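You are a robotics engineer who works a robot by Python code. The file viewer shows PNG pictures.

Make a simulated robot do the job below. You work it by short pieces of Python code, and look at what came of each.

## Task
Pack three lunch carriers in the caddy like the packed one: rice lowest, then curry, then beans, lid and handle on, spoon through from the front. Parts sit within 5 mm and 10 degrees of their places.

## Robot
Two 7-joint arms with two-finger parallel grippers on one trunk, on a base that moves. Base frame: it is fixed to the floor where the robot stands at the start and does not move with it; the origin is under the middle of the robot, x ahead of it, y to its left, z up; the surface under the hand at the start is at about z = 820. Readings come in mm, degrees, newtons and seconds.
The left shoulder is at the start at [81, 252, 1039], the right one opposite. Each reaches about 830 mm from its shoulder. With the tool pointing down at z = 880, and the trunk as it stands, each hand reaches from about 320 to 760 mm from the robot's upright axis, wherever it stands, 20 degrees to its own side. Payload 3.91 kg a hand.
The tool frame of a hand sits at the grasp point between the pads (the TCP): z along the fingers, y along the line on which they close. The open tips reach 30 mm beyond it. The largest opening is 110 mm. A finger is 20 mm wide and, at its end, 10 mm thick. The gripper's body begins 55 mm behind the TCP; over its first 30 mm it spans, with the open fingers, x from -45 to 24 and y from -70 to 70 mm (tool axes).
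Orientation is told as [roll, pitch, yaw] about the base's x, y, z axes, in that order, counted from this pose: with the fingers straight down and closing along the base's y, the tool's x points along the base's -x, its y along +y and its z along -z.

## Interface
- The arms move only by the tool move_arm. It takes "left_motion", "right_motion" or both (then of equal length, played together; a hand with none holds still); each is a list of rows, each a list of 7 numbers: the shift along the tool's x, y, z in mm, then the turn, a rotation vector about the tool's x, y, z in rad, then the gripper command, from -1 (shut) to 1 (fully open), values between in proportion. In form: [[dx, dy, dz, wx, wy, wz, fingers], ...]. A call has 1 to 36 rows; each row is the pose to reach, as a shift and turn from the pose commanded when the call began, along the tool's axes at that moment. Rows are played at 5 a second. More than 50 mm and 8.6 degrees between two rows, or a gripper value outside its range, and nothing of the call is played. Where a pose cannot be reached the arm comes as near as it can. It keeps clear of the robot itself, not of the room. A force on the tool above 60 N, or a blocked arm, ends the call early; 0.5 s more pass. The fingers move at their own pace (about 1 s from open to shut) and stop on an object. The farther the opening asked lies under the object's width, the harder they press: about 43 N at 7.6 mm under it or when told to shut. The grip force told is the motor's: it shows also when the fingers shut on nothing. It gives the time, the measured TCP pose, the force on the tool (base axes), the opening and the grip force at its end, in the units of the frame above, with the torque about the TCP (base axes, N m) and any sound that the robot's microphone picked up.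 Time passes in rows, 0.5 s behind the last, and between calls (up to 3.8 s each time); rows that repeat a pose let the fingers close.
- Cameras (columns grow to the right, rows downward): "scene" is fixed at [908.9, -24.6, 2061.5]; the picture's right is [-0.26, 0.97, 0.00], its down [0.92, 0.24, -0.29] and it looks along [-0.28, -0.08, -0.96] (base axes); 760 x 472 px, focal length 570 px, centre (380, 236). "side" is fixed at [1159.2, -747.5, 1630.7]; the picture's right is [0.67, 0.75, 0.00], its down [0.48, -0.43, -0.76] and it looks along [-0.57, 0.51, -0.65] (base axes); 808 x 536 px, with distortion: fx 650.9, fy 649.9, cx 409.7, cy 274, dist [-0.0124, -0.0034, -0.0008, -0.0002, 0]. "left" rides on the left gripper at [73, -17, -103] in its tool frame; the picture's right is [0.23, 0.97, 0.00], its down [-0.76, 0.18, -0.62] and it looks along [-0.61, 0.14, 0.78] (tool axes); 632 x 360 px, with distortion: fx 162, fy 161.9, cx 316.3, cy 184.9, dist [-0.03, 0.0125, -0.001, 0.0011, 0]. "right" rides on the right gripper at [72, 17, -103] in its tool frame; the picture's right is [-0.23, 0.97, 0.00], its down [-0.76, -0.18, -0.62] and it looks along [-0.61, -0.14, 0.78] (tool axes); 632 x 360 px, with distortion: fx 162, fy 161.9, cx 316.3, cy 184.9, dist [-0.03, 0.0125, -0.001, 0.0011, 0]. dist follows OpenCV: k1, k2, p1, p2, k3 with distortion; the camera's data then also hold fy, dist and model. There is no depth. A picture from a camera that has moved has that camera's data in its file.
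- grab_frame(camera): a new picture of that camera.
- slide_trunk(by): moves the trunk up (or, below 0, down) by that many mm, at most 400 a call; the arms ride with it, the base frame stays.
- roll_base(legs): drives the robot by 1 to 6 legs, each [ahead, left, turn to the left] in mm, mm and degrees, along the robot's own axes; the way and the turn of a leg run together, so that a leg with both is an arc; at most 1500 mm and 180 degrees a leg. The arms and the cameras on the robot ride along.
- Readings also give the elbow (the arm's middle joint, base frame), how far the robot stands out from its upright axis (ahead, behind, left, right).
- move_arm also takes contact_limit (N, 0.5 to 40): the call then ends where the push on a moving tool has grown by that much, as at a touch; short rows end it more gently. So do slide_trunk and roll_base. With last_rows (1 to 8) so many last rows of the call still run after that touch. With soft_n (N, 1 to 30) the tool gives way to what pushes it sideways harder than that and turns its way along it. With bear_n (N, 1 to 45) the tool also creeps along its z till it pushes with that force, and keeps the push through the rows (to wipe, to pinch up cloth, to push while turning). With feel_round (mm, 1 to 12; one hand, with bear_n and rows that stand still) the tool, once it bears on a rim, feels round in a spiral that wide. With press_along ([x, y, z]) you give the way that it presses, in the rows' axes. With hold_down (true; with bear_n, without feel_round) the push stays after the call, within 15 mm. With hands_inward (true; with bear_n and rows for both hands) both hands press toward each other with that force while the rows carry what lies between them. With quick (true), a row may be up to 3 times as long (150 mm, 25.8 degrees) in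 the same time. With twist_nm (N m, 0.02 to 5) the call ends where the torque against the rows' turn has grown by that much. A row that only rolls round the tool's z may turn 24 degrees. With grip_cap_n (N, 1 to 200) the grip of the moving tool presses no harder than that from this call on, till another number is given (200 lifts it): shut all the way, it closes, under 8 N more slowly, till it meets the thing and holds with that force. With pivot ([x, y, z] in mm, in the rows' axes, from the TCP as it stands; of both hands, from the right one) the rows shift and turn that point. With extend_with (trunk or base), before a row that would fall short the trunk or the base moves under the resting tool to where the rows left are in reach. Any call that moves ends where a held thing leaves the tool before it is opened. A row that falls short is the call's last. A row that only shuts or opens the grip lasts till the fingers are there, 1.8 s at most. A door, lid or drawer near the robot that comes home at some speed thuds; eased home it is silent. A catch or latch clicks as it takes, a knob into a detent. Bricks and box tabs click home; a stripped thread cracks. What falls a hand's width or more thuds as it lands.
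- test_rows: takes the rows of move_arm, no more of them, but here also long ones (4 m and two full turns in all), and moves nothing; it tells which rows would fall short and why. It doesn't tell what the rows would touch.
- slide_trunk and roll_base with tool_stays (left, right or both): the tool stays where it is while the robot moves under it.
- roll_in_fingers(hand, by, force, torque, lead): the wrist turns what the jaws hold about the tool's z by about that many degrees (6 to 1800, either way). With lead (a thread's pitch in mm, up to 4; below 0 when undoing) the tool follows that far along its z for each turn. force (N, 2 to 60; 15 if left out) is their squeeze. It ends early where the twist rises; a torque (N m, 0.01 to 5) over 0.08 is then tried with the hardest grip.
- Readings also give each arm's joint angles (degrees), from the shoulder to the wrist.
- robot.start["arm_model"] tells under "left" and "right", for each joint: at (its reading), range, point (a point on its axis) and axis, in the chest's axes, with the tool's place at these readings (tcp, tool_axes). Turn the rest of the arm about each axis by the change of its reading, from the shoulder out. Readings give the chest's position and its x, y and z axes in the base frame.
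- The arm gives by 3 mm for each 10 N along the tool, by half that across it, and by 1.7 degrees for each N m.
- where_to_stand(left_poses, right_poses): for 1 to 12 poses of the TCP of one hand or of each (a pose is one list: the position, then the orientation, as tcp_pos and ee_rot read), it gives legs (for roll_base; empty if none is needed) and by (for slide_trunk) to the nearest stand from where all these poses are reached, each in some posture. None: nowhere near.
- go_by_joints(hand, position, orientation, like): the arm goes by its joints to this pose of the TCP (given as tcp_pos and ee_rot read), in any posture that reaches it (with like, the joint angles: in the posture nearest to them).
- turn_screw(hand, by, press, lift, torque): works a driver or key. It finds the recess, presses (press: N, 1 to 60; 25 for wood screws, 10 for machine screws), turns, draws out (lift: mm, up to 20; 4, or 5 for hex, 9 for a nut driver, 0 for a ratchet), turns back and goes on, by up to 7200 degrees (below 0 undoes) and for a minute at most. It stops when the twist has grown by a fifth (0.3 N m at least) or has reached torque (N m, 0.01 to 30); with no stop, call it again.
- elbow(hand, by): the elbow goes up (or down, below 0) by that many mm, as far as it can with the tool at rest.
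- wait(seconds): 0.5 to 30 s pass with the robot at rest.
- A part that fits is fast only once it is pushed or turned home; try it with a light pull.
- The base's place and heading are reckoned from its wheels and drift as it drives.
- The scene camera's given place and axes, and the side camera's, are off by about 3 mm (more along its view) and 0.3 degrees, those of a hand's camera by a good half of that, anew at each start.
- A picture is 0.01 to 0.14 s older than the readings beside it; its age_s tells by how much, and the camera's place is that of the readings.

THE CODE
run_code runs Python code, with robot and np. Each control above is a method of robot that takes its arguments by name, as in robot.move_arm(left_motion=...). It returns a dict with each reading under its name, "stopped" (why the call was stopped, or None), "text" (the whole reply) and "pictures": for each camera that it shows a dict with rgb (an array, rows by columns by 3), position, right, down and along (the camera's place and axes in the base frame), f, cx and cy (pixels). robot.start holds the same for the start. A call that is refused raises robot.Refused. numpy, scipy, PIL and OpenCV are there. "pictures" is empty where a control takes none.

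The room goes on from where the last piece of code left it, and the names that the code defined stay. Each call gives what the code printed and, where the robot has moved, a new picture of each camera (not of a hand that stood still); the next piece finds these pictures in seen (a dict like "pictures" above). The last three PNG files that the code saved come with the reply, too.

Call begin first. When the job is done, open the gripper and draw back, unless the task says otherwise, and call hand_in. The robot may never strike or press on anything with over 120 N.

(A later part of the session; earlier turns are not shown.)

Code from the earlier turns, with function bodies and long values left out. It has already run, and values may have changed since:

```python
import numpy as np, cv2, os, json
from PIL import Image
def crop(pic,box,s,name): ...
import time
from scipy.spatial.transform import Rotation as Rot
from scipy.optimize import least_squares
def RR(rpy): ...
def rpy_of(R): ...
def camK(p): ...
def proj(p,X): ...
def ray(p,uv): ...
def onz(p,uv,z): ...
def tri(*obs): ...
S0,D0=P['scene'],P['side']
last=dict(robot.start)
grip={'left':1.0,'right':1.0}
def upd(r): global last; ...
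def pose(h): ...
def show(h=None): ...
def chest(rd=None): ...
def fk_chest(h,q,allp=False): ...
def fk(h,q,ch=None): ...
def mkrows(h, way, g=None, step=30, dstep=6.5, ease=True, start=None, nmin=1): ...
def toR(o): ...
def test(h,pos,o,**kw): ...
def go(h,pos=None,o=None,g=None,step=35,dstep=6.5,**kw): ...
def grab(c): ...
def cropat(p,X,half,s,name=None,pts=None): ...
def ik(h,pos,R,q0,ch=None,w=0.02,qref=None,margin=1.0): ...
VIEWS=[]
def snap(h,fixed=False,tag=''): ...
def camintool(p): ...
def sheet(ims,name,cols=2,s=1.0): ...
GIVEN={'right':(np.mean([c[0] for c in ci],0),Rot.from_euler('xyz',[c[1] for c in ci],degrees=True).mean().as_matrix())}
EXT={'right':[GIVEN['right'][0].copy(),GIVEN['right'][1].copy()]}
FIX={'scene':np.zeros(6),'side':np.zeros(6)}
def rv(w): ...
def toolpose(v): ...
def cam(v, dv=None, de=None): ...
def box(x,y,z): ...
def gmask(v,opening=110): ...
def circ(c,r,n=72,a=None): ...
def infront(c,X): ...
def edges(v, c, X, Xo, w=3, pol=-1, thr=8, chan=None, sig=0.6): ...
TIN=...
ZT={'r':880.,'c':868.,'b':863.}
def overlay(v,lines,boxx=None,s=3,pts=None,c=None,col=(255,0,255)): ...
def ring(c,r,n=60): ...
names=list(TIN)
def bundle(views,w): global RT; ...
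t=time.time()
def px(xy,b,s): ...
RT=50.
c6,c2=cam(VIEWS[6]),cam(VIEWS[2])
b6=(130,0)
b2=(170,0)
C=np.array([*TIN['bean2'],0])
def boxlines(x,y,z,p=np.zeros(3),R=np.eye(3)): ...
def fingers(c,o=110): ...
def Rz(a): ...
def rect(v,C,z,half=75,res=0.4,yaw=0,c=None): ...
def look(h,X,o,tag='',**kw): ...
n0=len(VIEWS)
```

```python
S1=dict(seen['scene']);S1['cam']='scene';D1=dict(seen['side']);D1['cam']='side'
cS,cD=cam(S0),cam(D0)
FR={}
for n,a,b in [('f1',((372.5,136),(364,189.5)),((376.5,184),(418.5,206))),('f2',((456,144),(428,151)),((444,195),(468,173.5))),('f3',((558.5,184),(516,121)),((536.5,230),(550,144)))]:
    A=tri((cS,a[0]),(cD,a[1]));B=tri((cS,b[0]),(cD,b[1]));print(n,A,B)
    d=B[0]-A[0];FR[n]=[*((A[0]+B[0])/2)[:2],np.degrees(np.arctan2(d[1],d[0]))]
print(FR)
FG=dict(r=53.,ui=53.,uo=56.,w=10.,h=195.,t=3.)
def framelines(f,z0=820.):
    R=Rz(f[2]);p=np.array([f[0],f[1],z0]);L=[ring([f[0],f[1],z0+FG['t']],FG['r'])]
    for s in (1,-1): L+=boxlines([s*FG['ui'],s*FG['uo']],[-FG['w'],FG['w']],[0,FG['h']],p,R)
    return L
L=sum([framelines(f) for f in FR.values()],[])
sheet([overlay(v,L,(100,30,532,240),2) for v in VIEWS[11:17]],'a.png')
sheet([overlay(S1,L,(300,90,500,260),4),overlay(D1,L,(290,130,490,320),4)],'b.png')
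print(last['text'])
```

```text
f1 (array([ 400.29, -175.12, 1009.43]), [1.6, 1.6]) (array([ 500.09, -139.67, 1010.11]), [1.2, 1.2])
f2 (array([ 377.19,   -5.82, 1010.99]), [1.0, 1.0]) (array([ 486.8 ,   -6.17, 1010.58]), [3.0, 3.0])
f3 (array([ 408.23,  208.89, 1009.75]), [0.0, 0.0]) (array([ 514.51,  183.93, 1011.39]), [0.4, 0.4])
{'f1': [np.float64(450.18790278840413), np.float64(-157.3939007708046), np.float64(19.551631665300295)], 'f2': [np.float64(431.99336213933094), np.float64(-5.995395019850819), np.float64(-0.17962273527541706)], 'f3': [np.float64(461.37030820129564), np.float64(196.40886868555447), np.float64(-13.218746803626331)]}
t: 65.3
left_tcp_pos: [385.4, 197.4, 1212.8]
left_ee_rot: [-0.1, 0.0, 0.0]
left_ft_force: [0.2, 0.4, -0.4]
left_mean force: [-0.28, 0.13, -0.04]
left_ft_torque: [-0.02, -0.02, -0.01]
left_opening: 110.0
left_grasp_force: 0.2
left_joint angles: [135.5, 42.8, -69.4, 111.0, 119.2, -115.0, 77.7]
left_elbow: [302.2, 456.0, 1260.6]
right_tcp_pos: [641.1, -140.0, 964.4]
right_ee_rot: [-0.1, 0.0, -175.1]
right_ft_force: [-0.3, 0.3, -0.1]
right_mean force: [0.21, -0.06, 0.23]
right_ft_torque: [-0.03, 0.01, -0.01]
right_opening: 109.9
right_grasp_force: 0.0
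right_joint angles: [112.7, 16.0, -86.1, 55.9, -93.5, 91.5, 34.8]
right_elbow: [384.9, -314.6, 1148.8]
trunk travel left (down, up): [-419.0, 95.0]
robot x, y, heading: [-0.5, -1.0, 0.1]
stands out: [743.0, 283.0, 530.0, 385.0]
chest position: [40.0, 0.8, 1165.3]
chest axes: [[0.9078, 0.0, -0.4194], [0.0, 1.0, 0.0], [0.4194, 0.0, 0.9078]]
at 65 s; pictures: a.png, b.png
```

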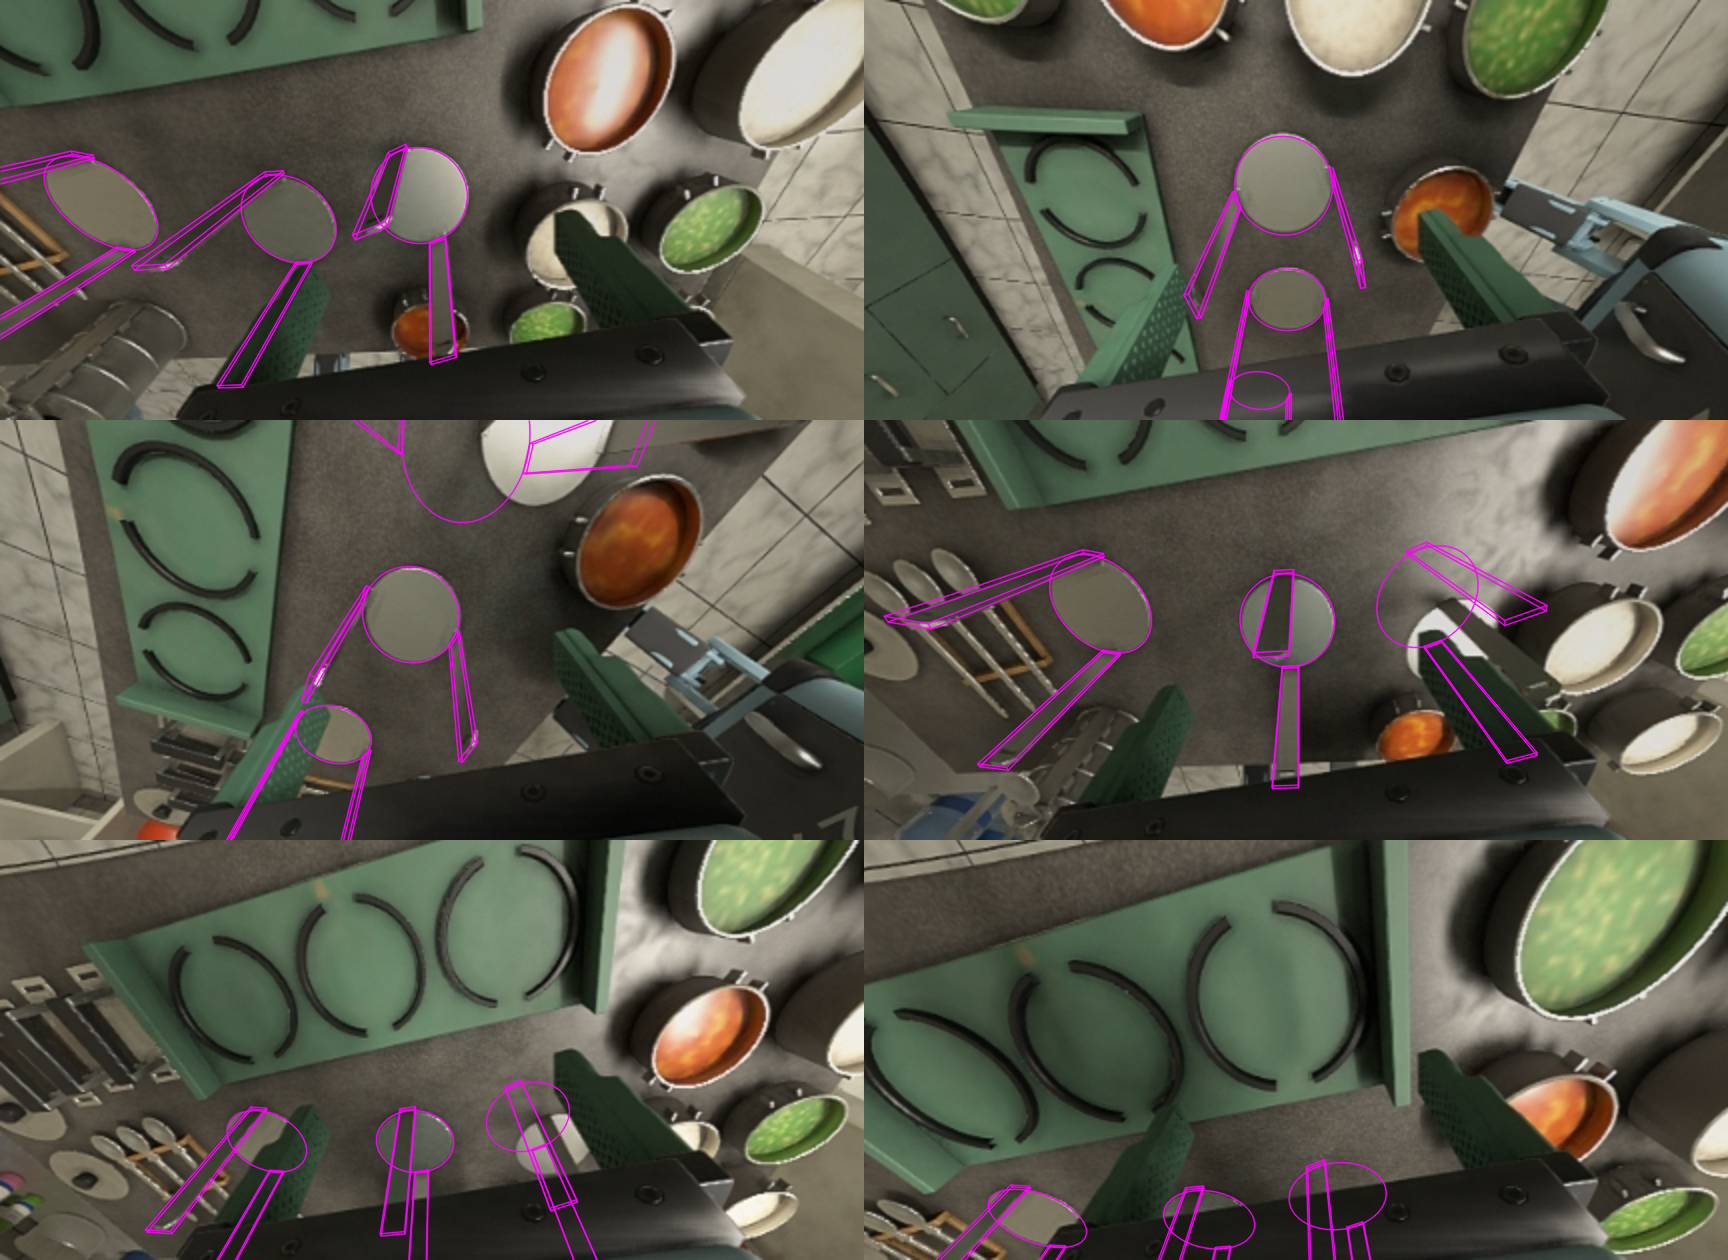

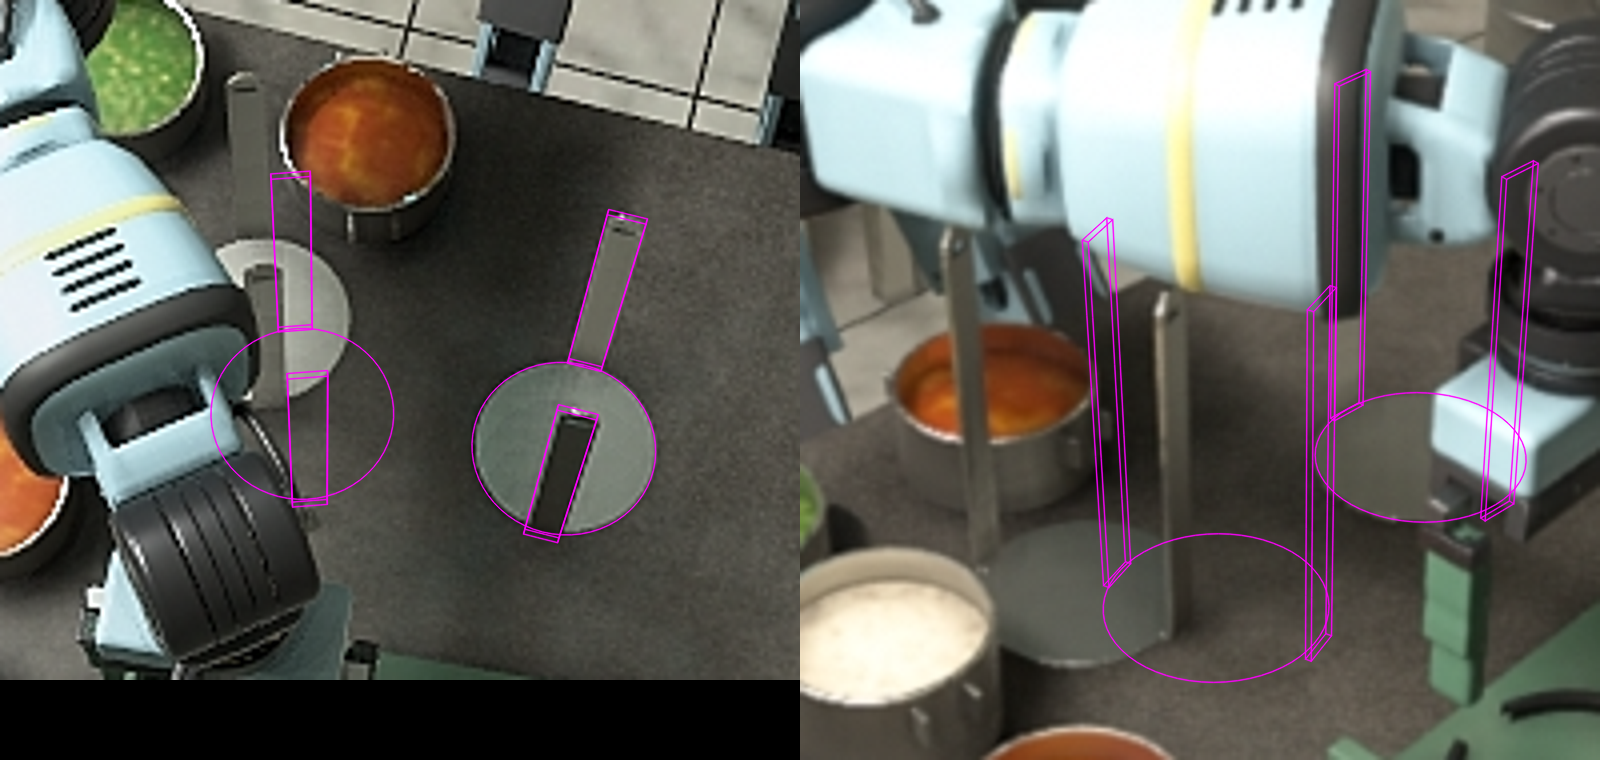

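```python
crop(VIEWS[16],(220,10,400,175),7,'a.png')
crop(VIEWS[15],(130,0,420,170),5,'b.png')
crop(VIEWS[14],(260,90,370,215),9,'c.png')
```

```text
at 65 s; pictures: a.png, b.png, c.png
```

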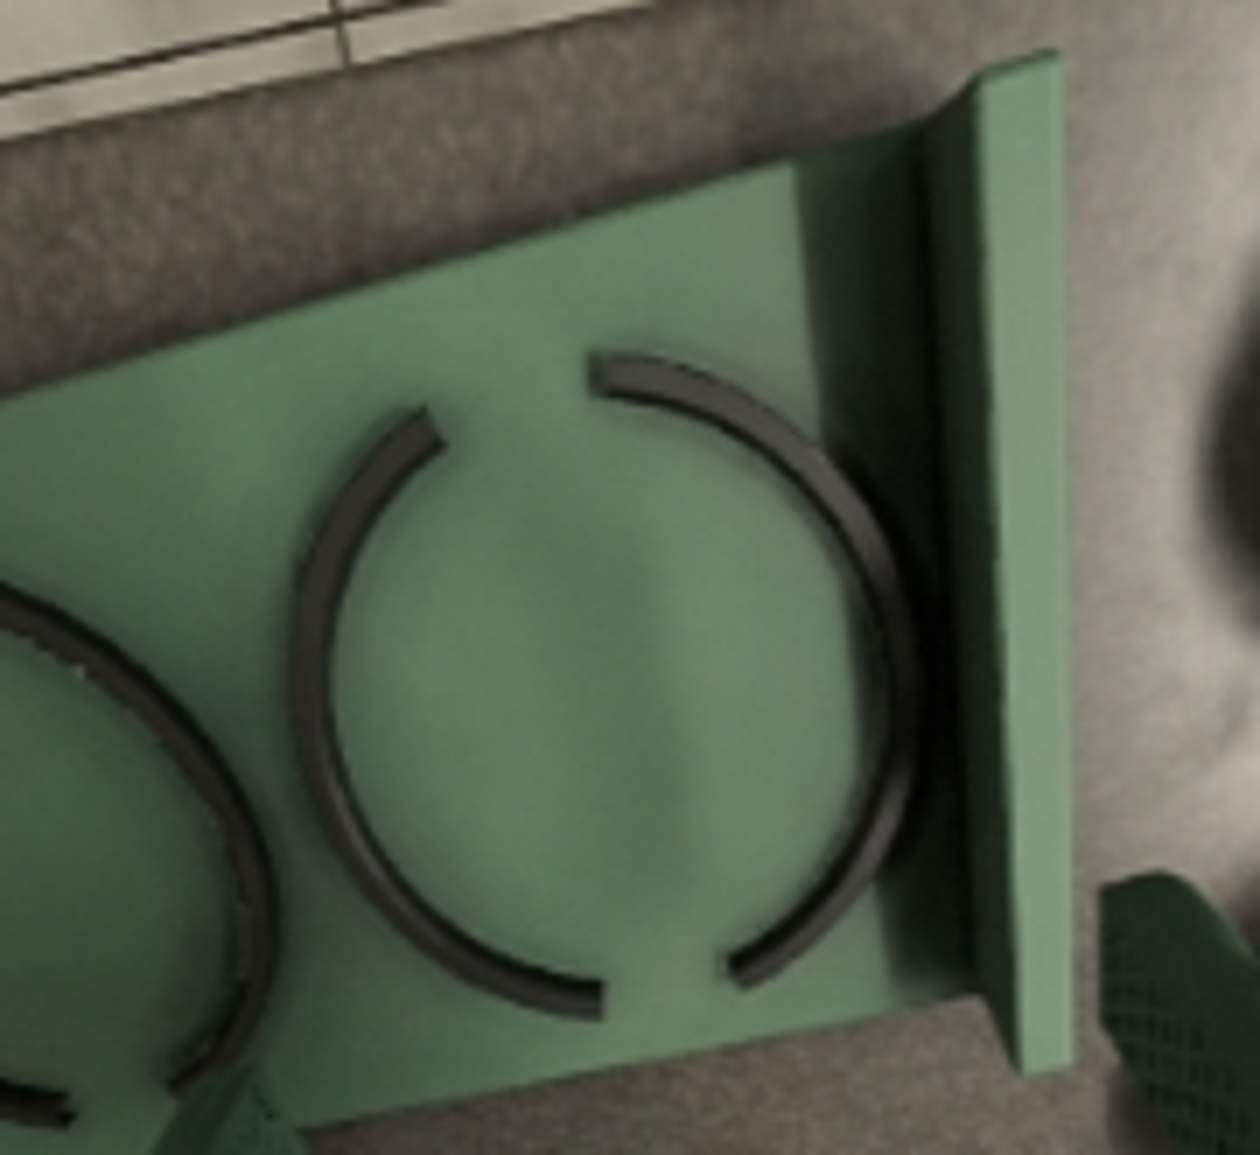

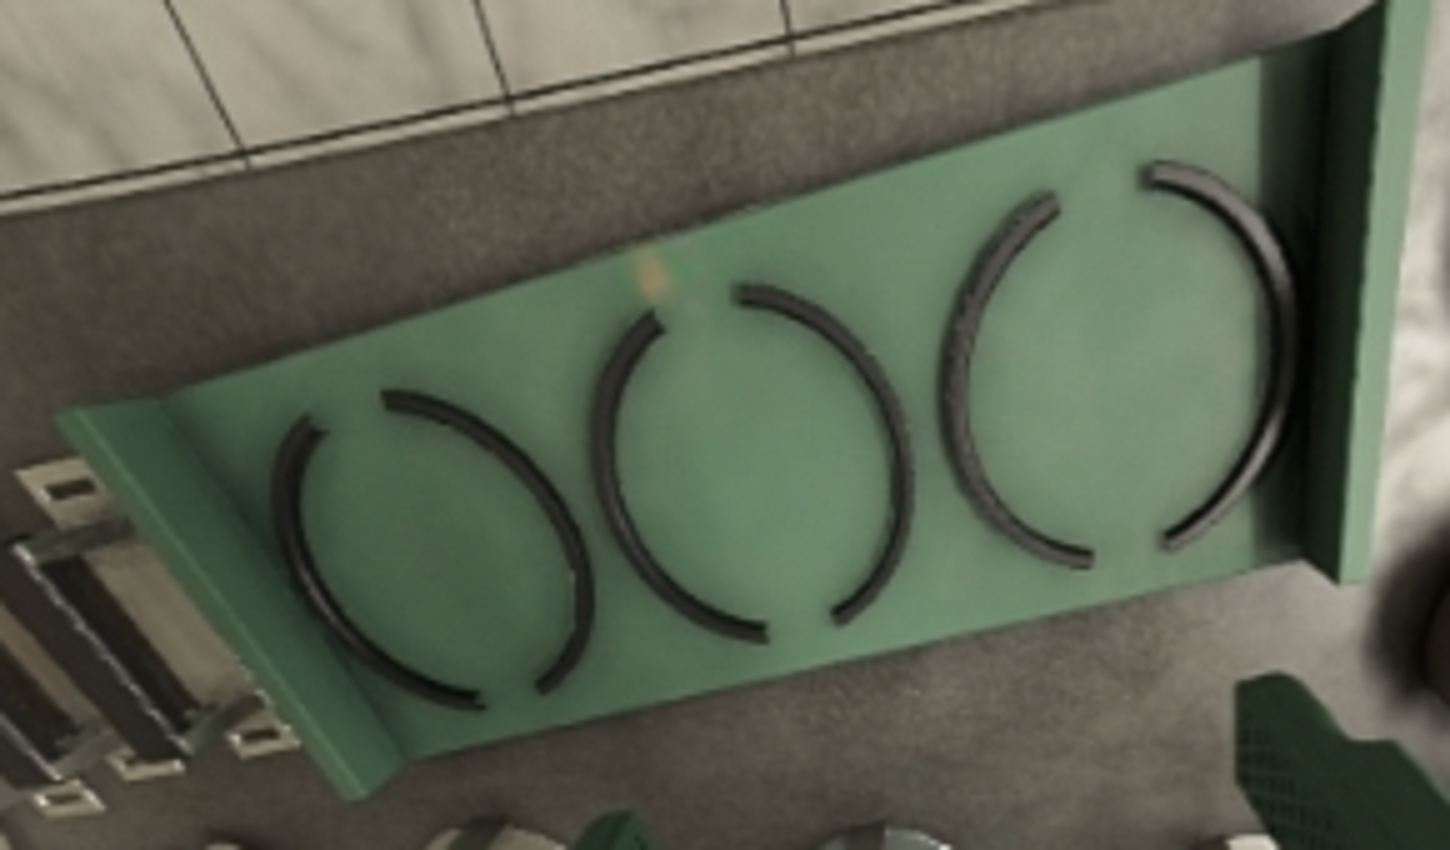

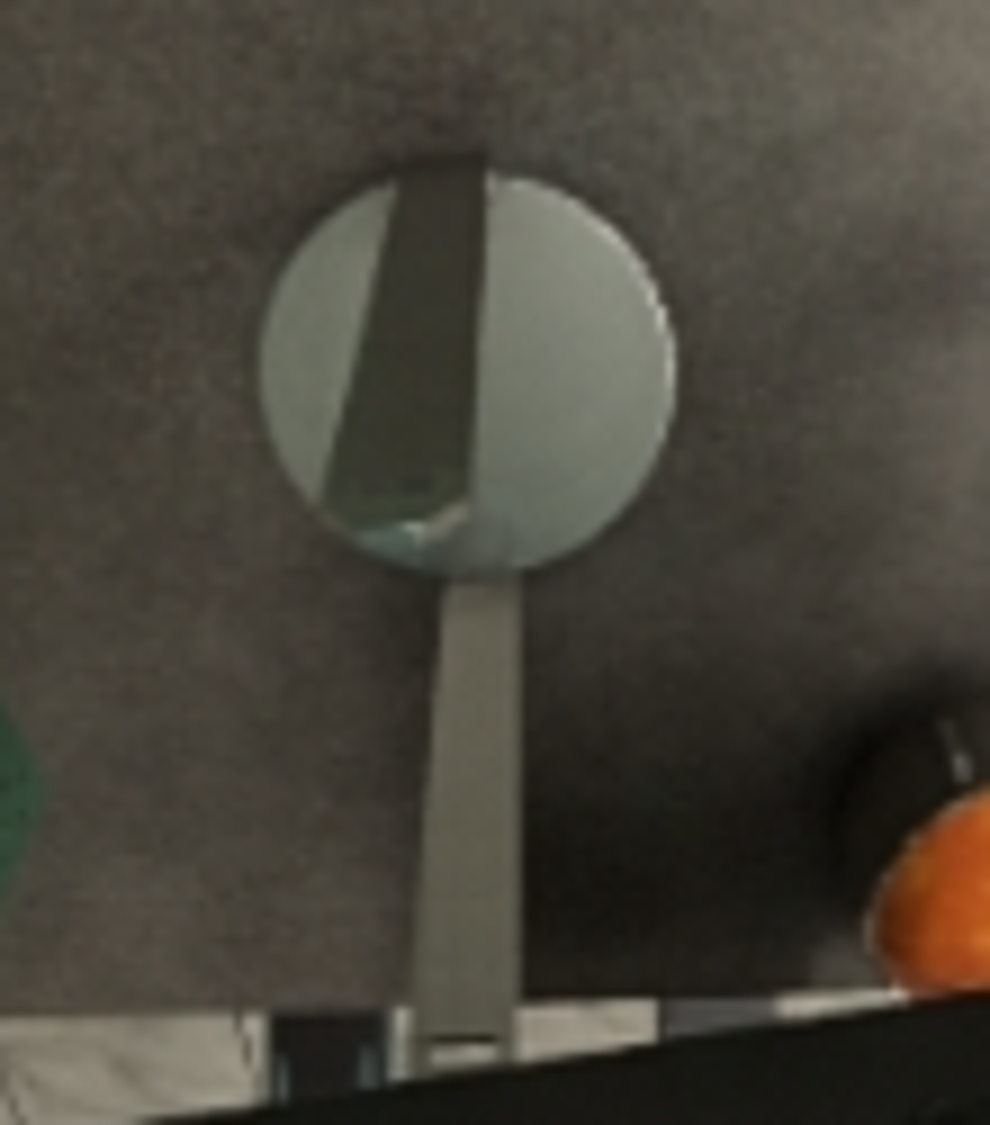

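```python
def fit(views,model,x0,prior=None,ws=(4,2.5,1.5),thr=6,free=False,chan=None,verbose=True,bias=0.0):
    """model(x,c)-> list of (X,Xo,pol).  free: also per-view pose corrections."""
    x=np.array(x0,float);nx=len(x);x00=x.copy()
    for w in ws:
        obs=[]
        for vi,v in enumerate(views):
            c=cam(v)
            for li,(X,Xo,pol) in enumerate(model(x,c)):
                idx,uv,n=edges(v,c,X,Xo,w=w,pol=pol,thr=thr,chan=chan)
                if len(idx)>1: obs.append((vi,li,idx,uv,n,pol))
        hv=[i for i,v in enumerate(views) if free and v['cam'] not in FIX]
        base=[cam(v) for v in views]
        def f(y):
            cs=list(base)
            for j,i in enumerate(hv): cs[i]=cam(views[i],y[nx+6*j:nx+6*j+6])
            M=[model(y[:nx],c) for c in base];res=[]
            for vi in range(len(views)):
                oo=[o for o in obs if o[0]==vi]
                if not oo: continue
                X=np.concatenate([M[vi][o[1]][0][o[2]] for o in oo]);uv=np.concatenate([o[3] for o in oo]);n=np.concatenate([o[4] for o in oo])
                e=(((proj(cs[vi],X)-uv)*n).sum(1)+bias)/0.4
                res.append(np.sign(e)*np.sqrt(np.log1p(e*e))*0.6)
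            if prior is not None: res.append((y[:nx]-x00)/np.array(prior,float))
            for j,i in enumerate(hv): res.append(y[nx+6*j:nx+6*j+6]/[.7,.7,.7,.12,.12,.12])
            return np.concatenate(res)
        y0=np.concatenate([x]+[views[i].get('dv',np.zeros(6)) for i in hv])
        s=least_squares(f,y0,max_nfev=10);x=s.x[:nx]
        for j,i in enumerate(hv): views[i]['dv']=s.x[nx+6*j:nx+6*j+6]
    try: sd=np.sqrt(np.diag(np.linalg.inv(s.jac.T@s.jac)))[:nx]
    except Exception: sd=np.full(nx,np.nan)
    fit.obs=obs;fit.sd=sd;fit.n=sum(len(o[2]) for o in obs);fit.q=2*s.cost/max(fit.n,1)
    if verbose: print('fit',x,'sd',sd,'n',fit.n,'q %.2f'%fit.q)
    return x
def seg(a,b,out,n=10,pol=0):
    X=np.linspace(np.array(a,float),np.array(b,float),n);return (X,X+out,pol)
def place(L,p,R): return [(p+X@R.T,p+Xo@R.T,pol) for X,Xo,pol in L]
def mlines(M): return [m[0] for m in M]
def tube_sil(C,Rr,r,a,c):
    # silhouettes of a torus arc seen from camera c
    P=circ(C,Rr,a=a);T=np.c_[-np.sin(a),np.cos(a),0*a];V=P-c['position'];N=np.cross(T,V);N/=np.linalg.norm(N,axis=1)[:,None]
    return [(P+s*r*N,P+s*(r+1)*N,1) for s in (1,-1)]
def caddy_model(x,c):
    cx,cy,yaw,sp,Rr,r,zc,zf,hw=x
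    R=Rz(yaw);L=[]
    for k in (-1,0,1):
        C=np.array([cx,cy,0])+R@[0,k*sp,zc]
        for a0 in (0,180): L+=tube_sil(C,Rr,r,np.radians(yaw+a0+np.linspace(24,156,22)),c)
    L+=place([seg([s*hw,-180,zf],[s*hw,180,zf],[s,0,0],40,-1) for s in (1,-1)],np.array([cx,cy,0]),R)
    return L
print(onz(cam(VIEWS[16]),px([(445,440),(590,390),(603,985),(728,960),(330,700),(880,700),(290,700)],(220,10),7),832))
xc=fit([VIEWS[i] for i in (0,12,13,15,16)]+[S0,D0],caddy_model,[648,8,4.25,135,58,3.5,834,830,75],prior=[10,10,3,3,5,2,8,8,8],ws=(5,3,2,1.5),free=True,chan=[-.3,1.3,0])
sheet([overlay(v,mlines(caddy_model(xc,cam(v))),b,3) for v,b in ((VIEWS[16],(100,0,400,190)),(VIEWS[13],(100,0,400,190)),(D0,(400,200,700,390)),(S0,(290,200,590,390)))],'a.png')
```

```text
[[ 708.41 -109.44  832.  ]
 [ 711.69 -135.6   832.  ]
 [ 602.83 -118.    832.  ]
 [ 604.88 -146.9   832.  ]
 [ 670.59  -76.03  832.  ]
 [ 655.15 -182.53  832.  ]
 [ 671.75  -68.25  832.  ]]
fit [647.52   5.43   4.47 135.08  56.94   4.43 835.43 831.5   74.46] sd [0.13 0.14 0.04 0.11 0.06 0.04 0.21 0.29 0.08] n 2014 q 0.16
at 65 s; pictures: a.png
```

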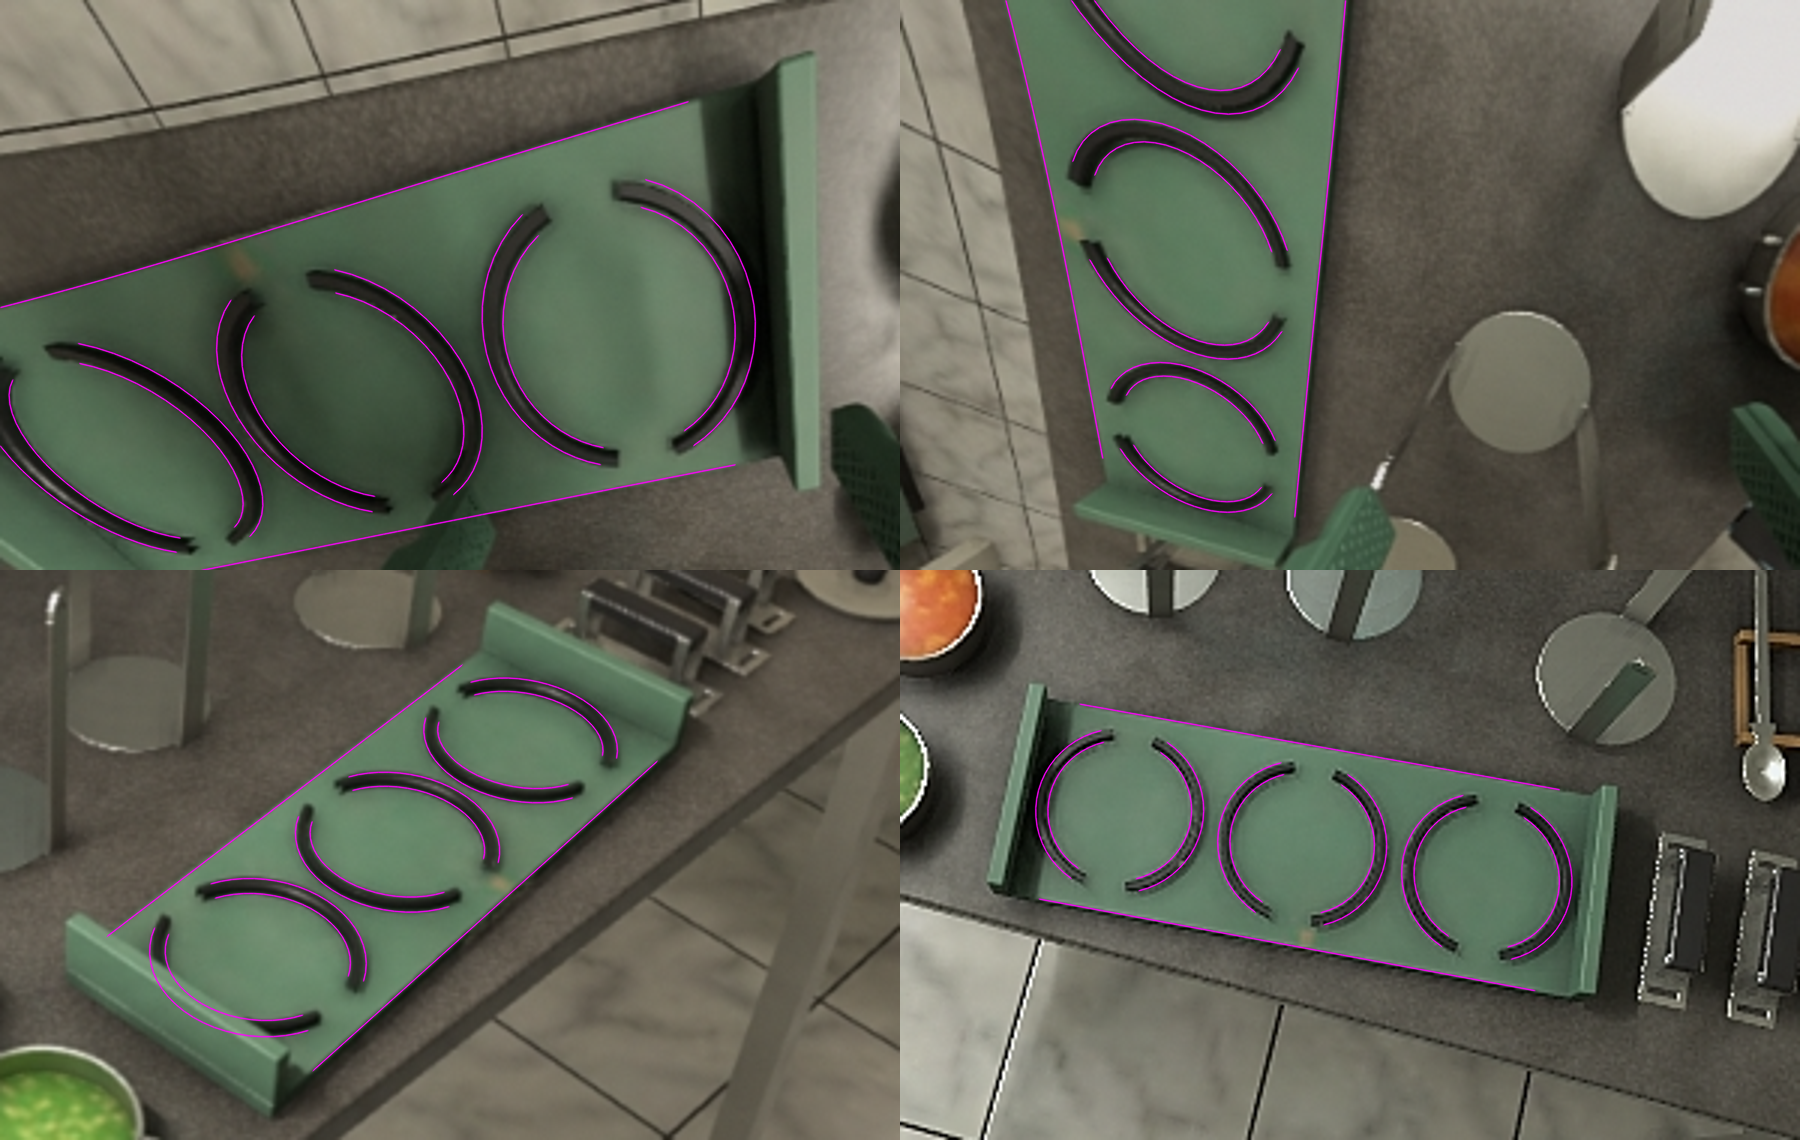

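```python
CAD=xc.copy()
def pocket(k): return (np.array([CAD[0],CAD[1],0])+Rz(CAD[2])@[0,(k-2)*135,0])[:2]
print([pocket(k) for k in (1,2,3)])
def upright_sil(p,R,c,ui,uo,w,z0,z1,n=16,sides=(1,-1)):
    L=[];cl=R.T@(c['position']-p)
    for s in sides:
        cs=np.array([[s*a,b] for a in (ui,uo) for b in (-w,w)]);mid=cs.mean(0)
        d=mid-cl[:2];d/=np.linalg.norm(d);nn=np.array([-d[1],d[0]])
        ang=((cs-cl[:2])@nn)/((cs-cl[:2])@d)
        for k,sg in ((ang.argmax(),1),(ang.argmin(),-1)):
            L.append(seg([*cs[k],z0],[*cs[k],z1],[*(sg*nn),0],n,0))
    return place(L,p,R)
def frame_model(f,c,g=None,z0=820.,disc=True,zr=(10,180)):
    g=g or FG;p=np.array([f[0],f[1],z0]);R=Rz(f[2]);L=[]
    if disc:
        for a0 in (0,180):
            a=np.radians(f[2]+a0+np.linspace(18,162,20));C=p+[0,0,g['t']]
            L.append((circ(C,g['r'],a=a),circ(C,g['r']+1,a=a),-1))
    return L+upright_sil(p,R,c,g['ui'],g['uo'],g['w'],*zr)
def m2(x,c):
    g=dict(r=x[6],t=x[7],ui=x[8],uo=x[8]+3,w=x[9])
    return frame_model(x[:3],c,g)+frame_model(x[3:6],c,g)
x=fit([VIEWS[i] for i in (11,12,13,14)]+[S0,D0],m2,[*FR['f2'],*FR['f3'],52,3,53,10],prior=[5,5,3,5,5,3,3,2,3,2],ws=(3,2,1.5,1.2),thr=5)
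FR['f2']=list(x[:3]);FR['f3']=list(x[3:6]);FG.update(r=x[6],t=x[7],ui=x[8],uo=x[8]+3,w=x[9])
cS1,cD1=cam(S1),cam(D1)
A=tri((cS1,px((241,76),(300,90),4)),(cD1,px((953-800,232),(290,130),4)));B=tri((cS1,px((263,268),(300,90),4)),(cD1,px((1166-800,296),(290,130),4)));print(A,B)
d=B[0]-A[0];f1=[*((A[0]+B[0])/2)[:2],np.degrees(np.arctan2(d[1],d[0]))]
FR['f1']=list(fit([VIEWS[i] for i in (13,14,15)],lambda x,c:frame_model(x,c),f1,prior=[5,5,4],ws=(4,3,2,1.5)))
L=sum([framelines(f) for f in FR.values()],[])
sheet([overlay(v,L,(150,0,532,230),2.4) for v in VIEWS[12:16]],'a.png')
```

```text
[array([ 658.03, -129.16]), array([647.52,   5.43]), array([637.  , 140.02])]
fit [429.53  -5.61   0.48 461.14 198.33 -11.46  52.3    0.04  52.     9.67] sd [0.16 0.13 0.17 0.17 0.23 0.25 0.1  0.28 0.17 0.11] n 815 q 0.19
(array([ 347.47, -215.83, 1006.73]), [0.6, 0.6]) (array([ 447.15, -177.07, 1005.33]), [0.7, 0.7])
fit [ 397.67 -197.12   20.1 ] sd [0.19 0.2  0.17] n 133 q 0.16
at 65 s; pictures: a.png
```

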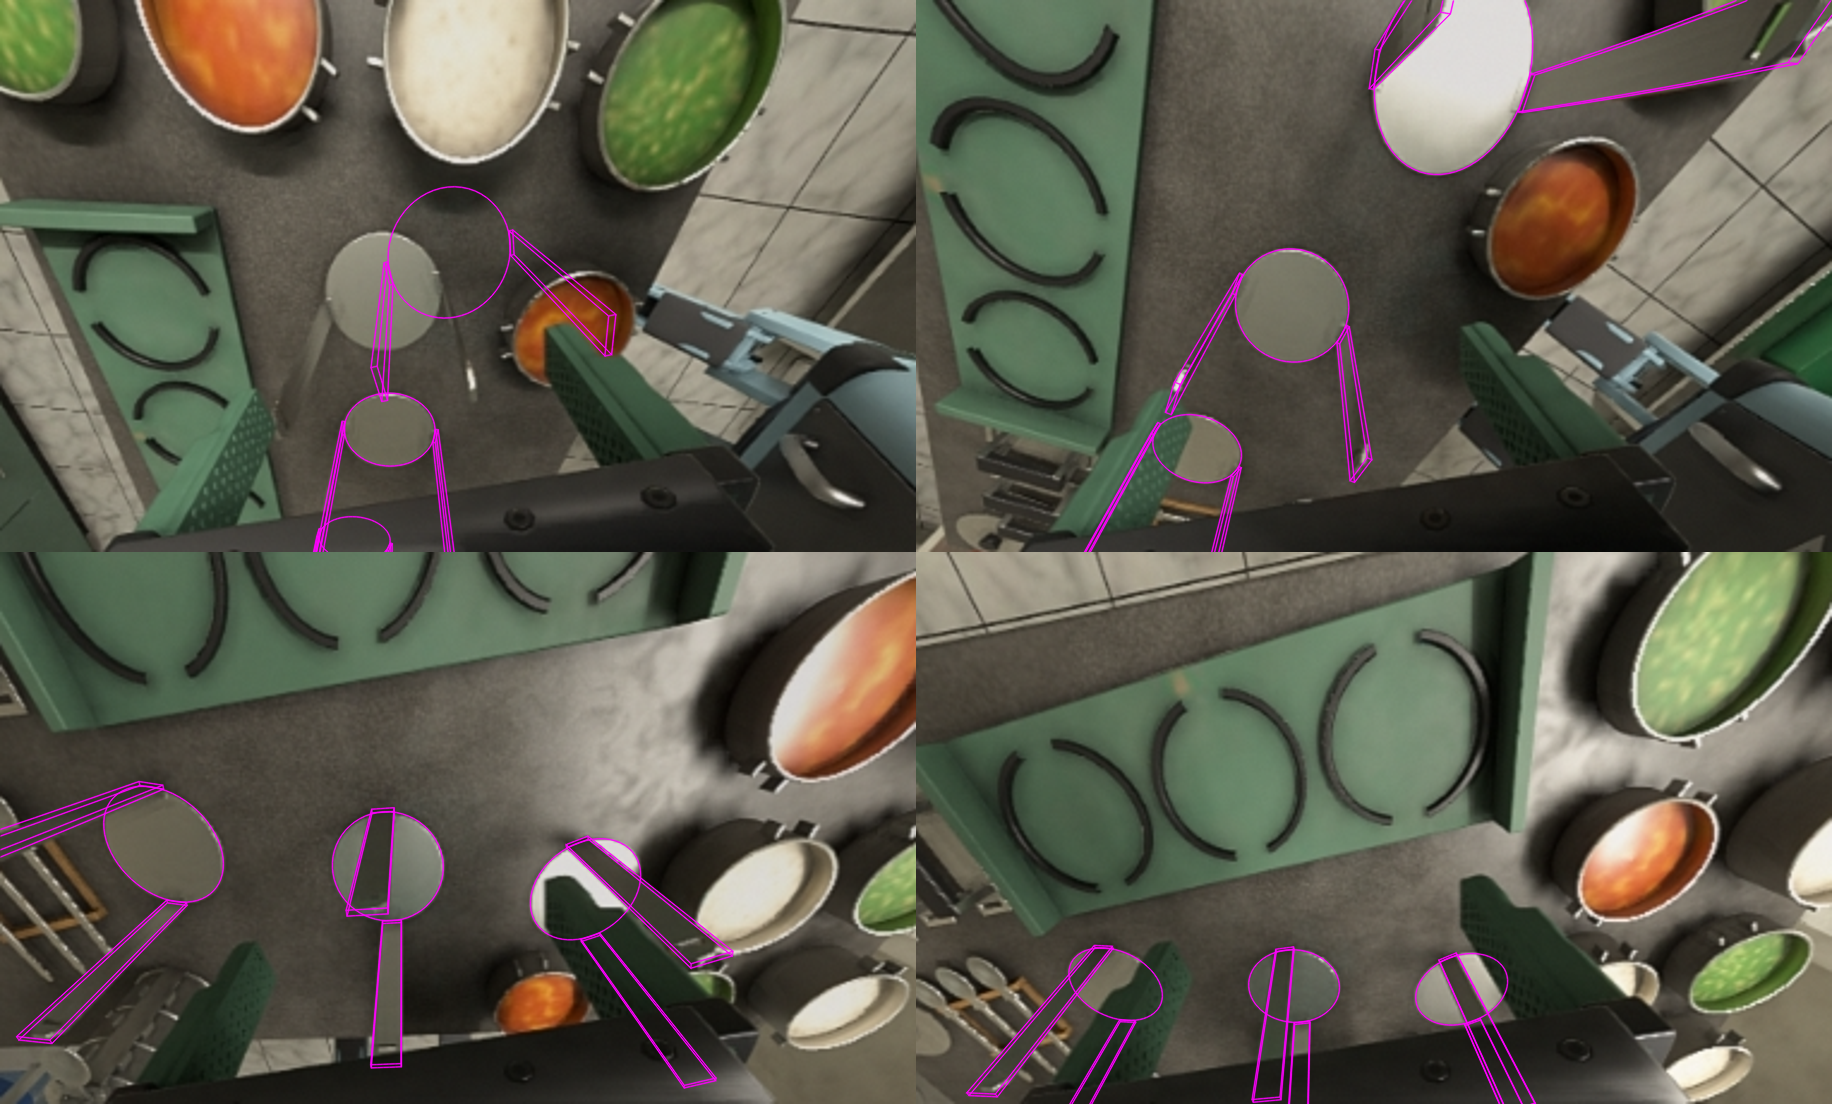

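```python
CMD={h:pose(h) for h in ('left','right')}
ERR=[]
def gcmd(o): return float(np.clip(o/55.-1,-1,1))
def _after(h,r,pos,R,quiet=False,adapt=0.3):
    p,Rn=pose(h);e=p-pos;a=Rot.from_matrix(Rn@R.T).as_rotvec()
    ERR.append((h,e,np.degrees(a)))
    if r.get('stopped') or np.linalg.norm(e)>5 or np.degrees(np.linalg.norm(a))>1.5:
        CMD[h]=(p,Rn)
        if not quiet: print('!!',h,'stopped:',r.get('stopped'),'at',p,'err',e,'ang %.1f'%np.degrees(np.linalg.norm(a)))
        return False
    CMD[h]=(pos+adapt*e,rv(adapt*a)@R);return True
def go(h,pos=None,o=None,g=None,step=35,dstep=6.5,ease=True,hold=0,quiet=False,adapt=0.3,**kw):
    p0,Rc=CMD[h]
    pos=p0.copy() if pos is None else np.array(pos,float)
    R=Rc if o is None else toR(o)
    if g is not None: grip[h]=g
    rows=mkrows(h,[(pos,R)],step=step,dstep=dstep,start=(p0,Rc),ease=ease)
    if len(rows)+hold>36:
        k=int(np.ceil(len(rows)/30));w=Rot.from_matrix(Rc.T@R).as_rotvec()
        for i in range(1,k+1):
            r=go(h,p0+(pos-p0)*i/k,Rc@rv(w*i/k),None,step,dstep,ease,hold if i==k else 0,quiet,adapt,**kw)
            if not r['ok']: break
        return r
    rows+= [rows[-1]]*hold
    r=upd(robot.move_arm(**{h+'_motion':rows},**kw));r['ok']=_after(h,r,pos,R,quiet,adapt)
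    for ln in r['text'].split('\n'):
        if 'sound' in ln.lower() or 'heard' in ln.lower(): print('>>',ln)
    return r
def rel(h,d,dyaw=0,**kw):
    p,R=CMD[h];kw.setdefault('adapt',0);return go(h,p+np.array(d,float),Rz(dyaw)@R,**kw)
def setgrip(h,o,n=1,**kw):
    grip[h]=gcmd(o);r=upd(robot.move_arm(**{h+'_motion':[[0,0,0,0,0,0,grip[h]]]*n},**kw))
    for ln in r['text'].split('\n'):
        if 'sound' in ln.lower() or 'heard' in ln.lower(): print('>>',ln)
    return r
def shot(h,tag='',w=0.5):
    if w: upd(robot.wait(seconds=w))
    p=snap(h,tag=tag);p['open']=last[h+'_opening'];p['F']=np.array(last.get(h+'_mean force',last[h+'_ft_force']));p['i']=len(VIEWS)-1
    print('view',p['i'],toolpose(p)[0],rpy_of(toolpose(p)[1]),np.round(p['q']).astype(int),'F',p['F'],'open',p['open']);return p
def look(h,X,o,tag='',**kw):
    go(h,X,o,**kw);return shot(h,tag)
def fixed():
    o=[]
    for n in ('scene','side'):
        p=dict(grab(n));p['cam']=n;o.append(p)
    return o
def save(a,name): Image.fromarray(a).save(name)
def u2(a): return np.array([np.cos(np.radians(a)),np.sin(np.radians(a))])
go('right',[641,-140,1085])
f=FR['f1'];g=np.array(f[:2])-53.5*u2(f[2])
go('right',[450,-200,1085],[0,0,240])
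v=look('right',[*g,1075],[0,0,f[2]-90],g=gcmd(44))
f1=fit([v],lambda x,c:frame_model(x,c),f,prior=[5,5,4],ws=(3,2,1.5))
save(overlay(v,framelines(f1),(150,0,532,230),4),'a.png');print(f)
```

```text
view 17 [ 350.79 -216.43 1074.73] [ -0.3   -0.17 -69.9 ] [120  54 -75 132 -74 103 -30] F [-0.24 -0.26 -0.14] open 43.7
fit [ 397.69 -195.5    20.08] sd [0.22 0.26 0.48] n 86 q 0.16
[np.float64(397.6686055126808), np.float64(-197.1209316680359), np.float64(20.095397129548143)]
at 73 s; pictures: scene, right, side, a.png
```

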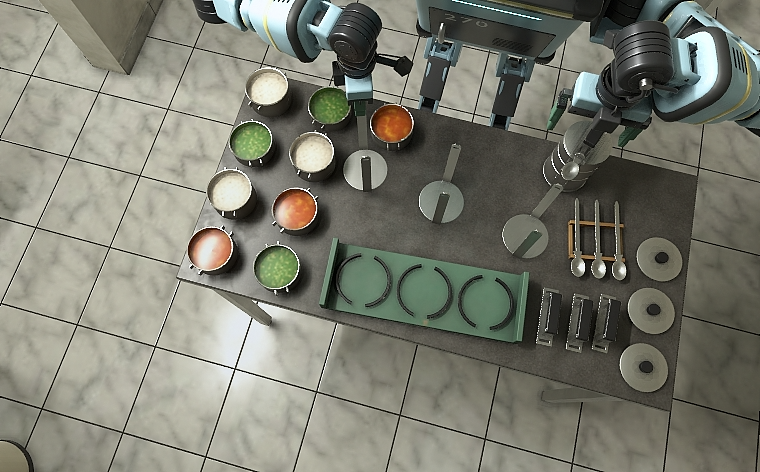

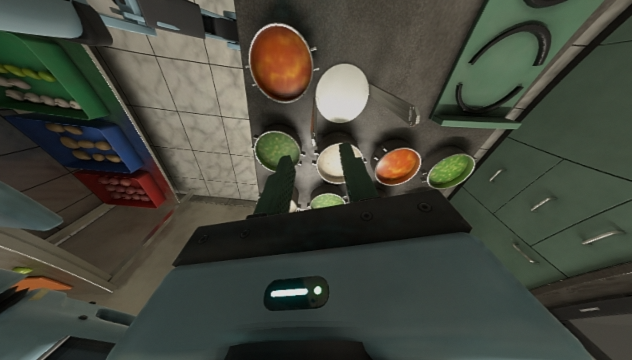

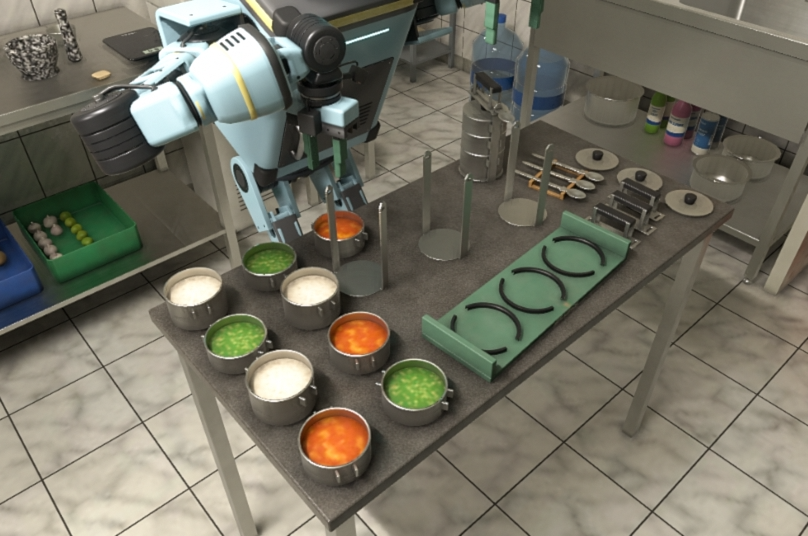

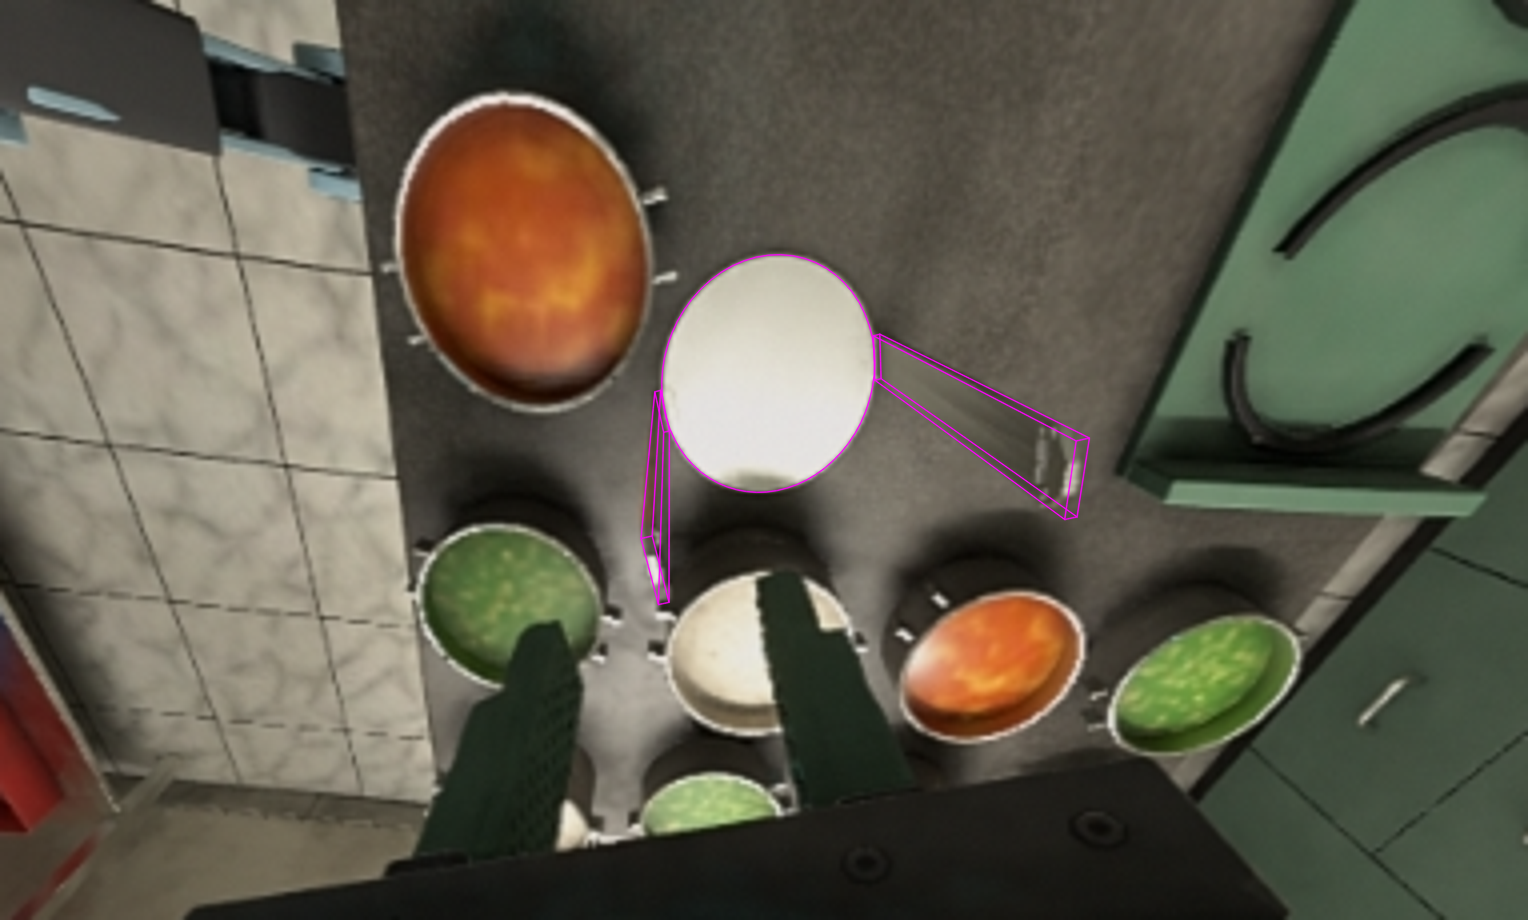

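```python
print([(e[1],e[2]) for e in ERR])
def align(h,v,pos,R=None,**kw):
    # relative move that brings the tool, as located in view v, to pos/R
    p,Rv=cam(v)['tool'];pc,Rc=CMD[h];d=np.array(pos,float)-p
    Rn=Rc if R is None else toR(R)@Rv.T@Rc
    print('align by',d,np.degrees(Rot.from_matrix(Rn@Rc.T).as_rotvec()))
    kw.setdefault('adapt',0)
    return go(h,pc+d,Rn,**kw)
g=np.array(f1[:2])-53.5*u2(f1[2])
align('right',v,[*g,1008],[0,0,f1[2]-90],step=20)
v=shot('right')
f1=fit([v],lambda x,c:frame_model(x,c,zr=(10,170)),f1,prior=[3,3,2],ws=(3,2,1.5))
g=np.array(f1[:2])-53.5*u2(f1[2]);print('grasp',g,'tool',toolpose(v)[0])
save(overlay(v,framelines(f1),(200,30,532,260),4.5),'a.png')
```

```text
[(array([-1.1, -0.8, -4. ]), array([-0.38, -0.23,  0.3 ])), (array([-0.3, -1.8,  0.7]), array([-0.01, -0.22,  0.3 ])), (array([ 2.07, -0.3 , -0.4 ]), array([-0.16,  0.15,  0.1 ]))]
align by [ -3.34   2.56 -66.73] [ 0.26 -0.22 -0.02]
view 18 [ 345.93 -213.47 1007.14] [  0.17  -0.25 -69.96] [114  56 -80 137 -84  96 -28] F [ 0.12  0.54 -0.09] open 43.7
fit [ 398.07 -196.68   20.17] sd [0.16 0.22 0.38] n 89 q 0.13
grasp [ 347.85 -215.13] tool [ 345.93 -213.47 1007.14]
at 75 s; pictures: scene, right, side, a.png
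```

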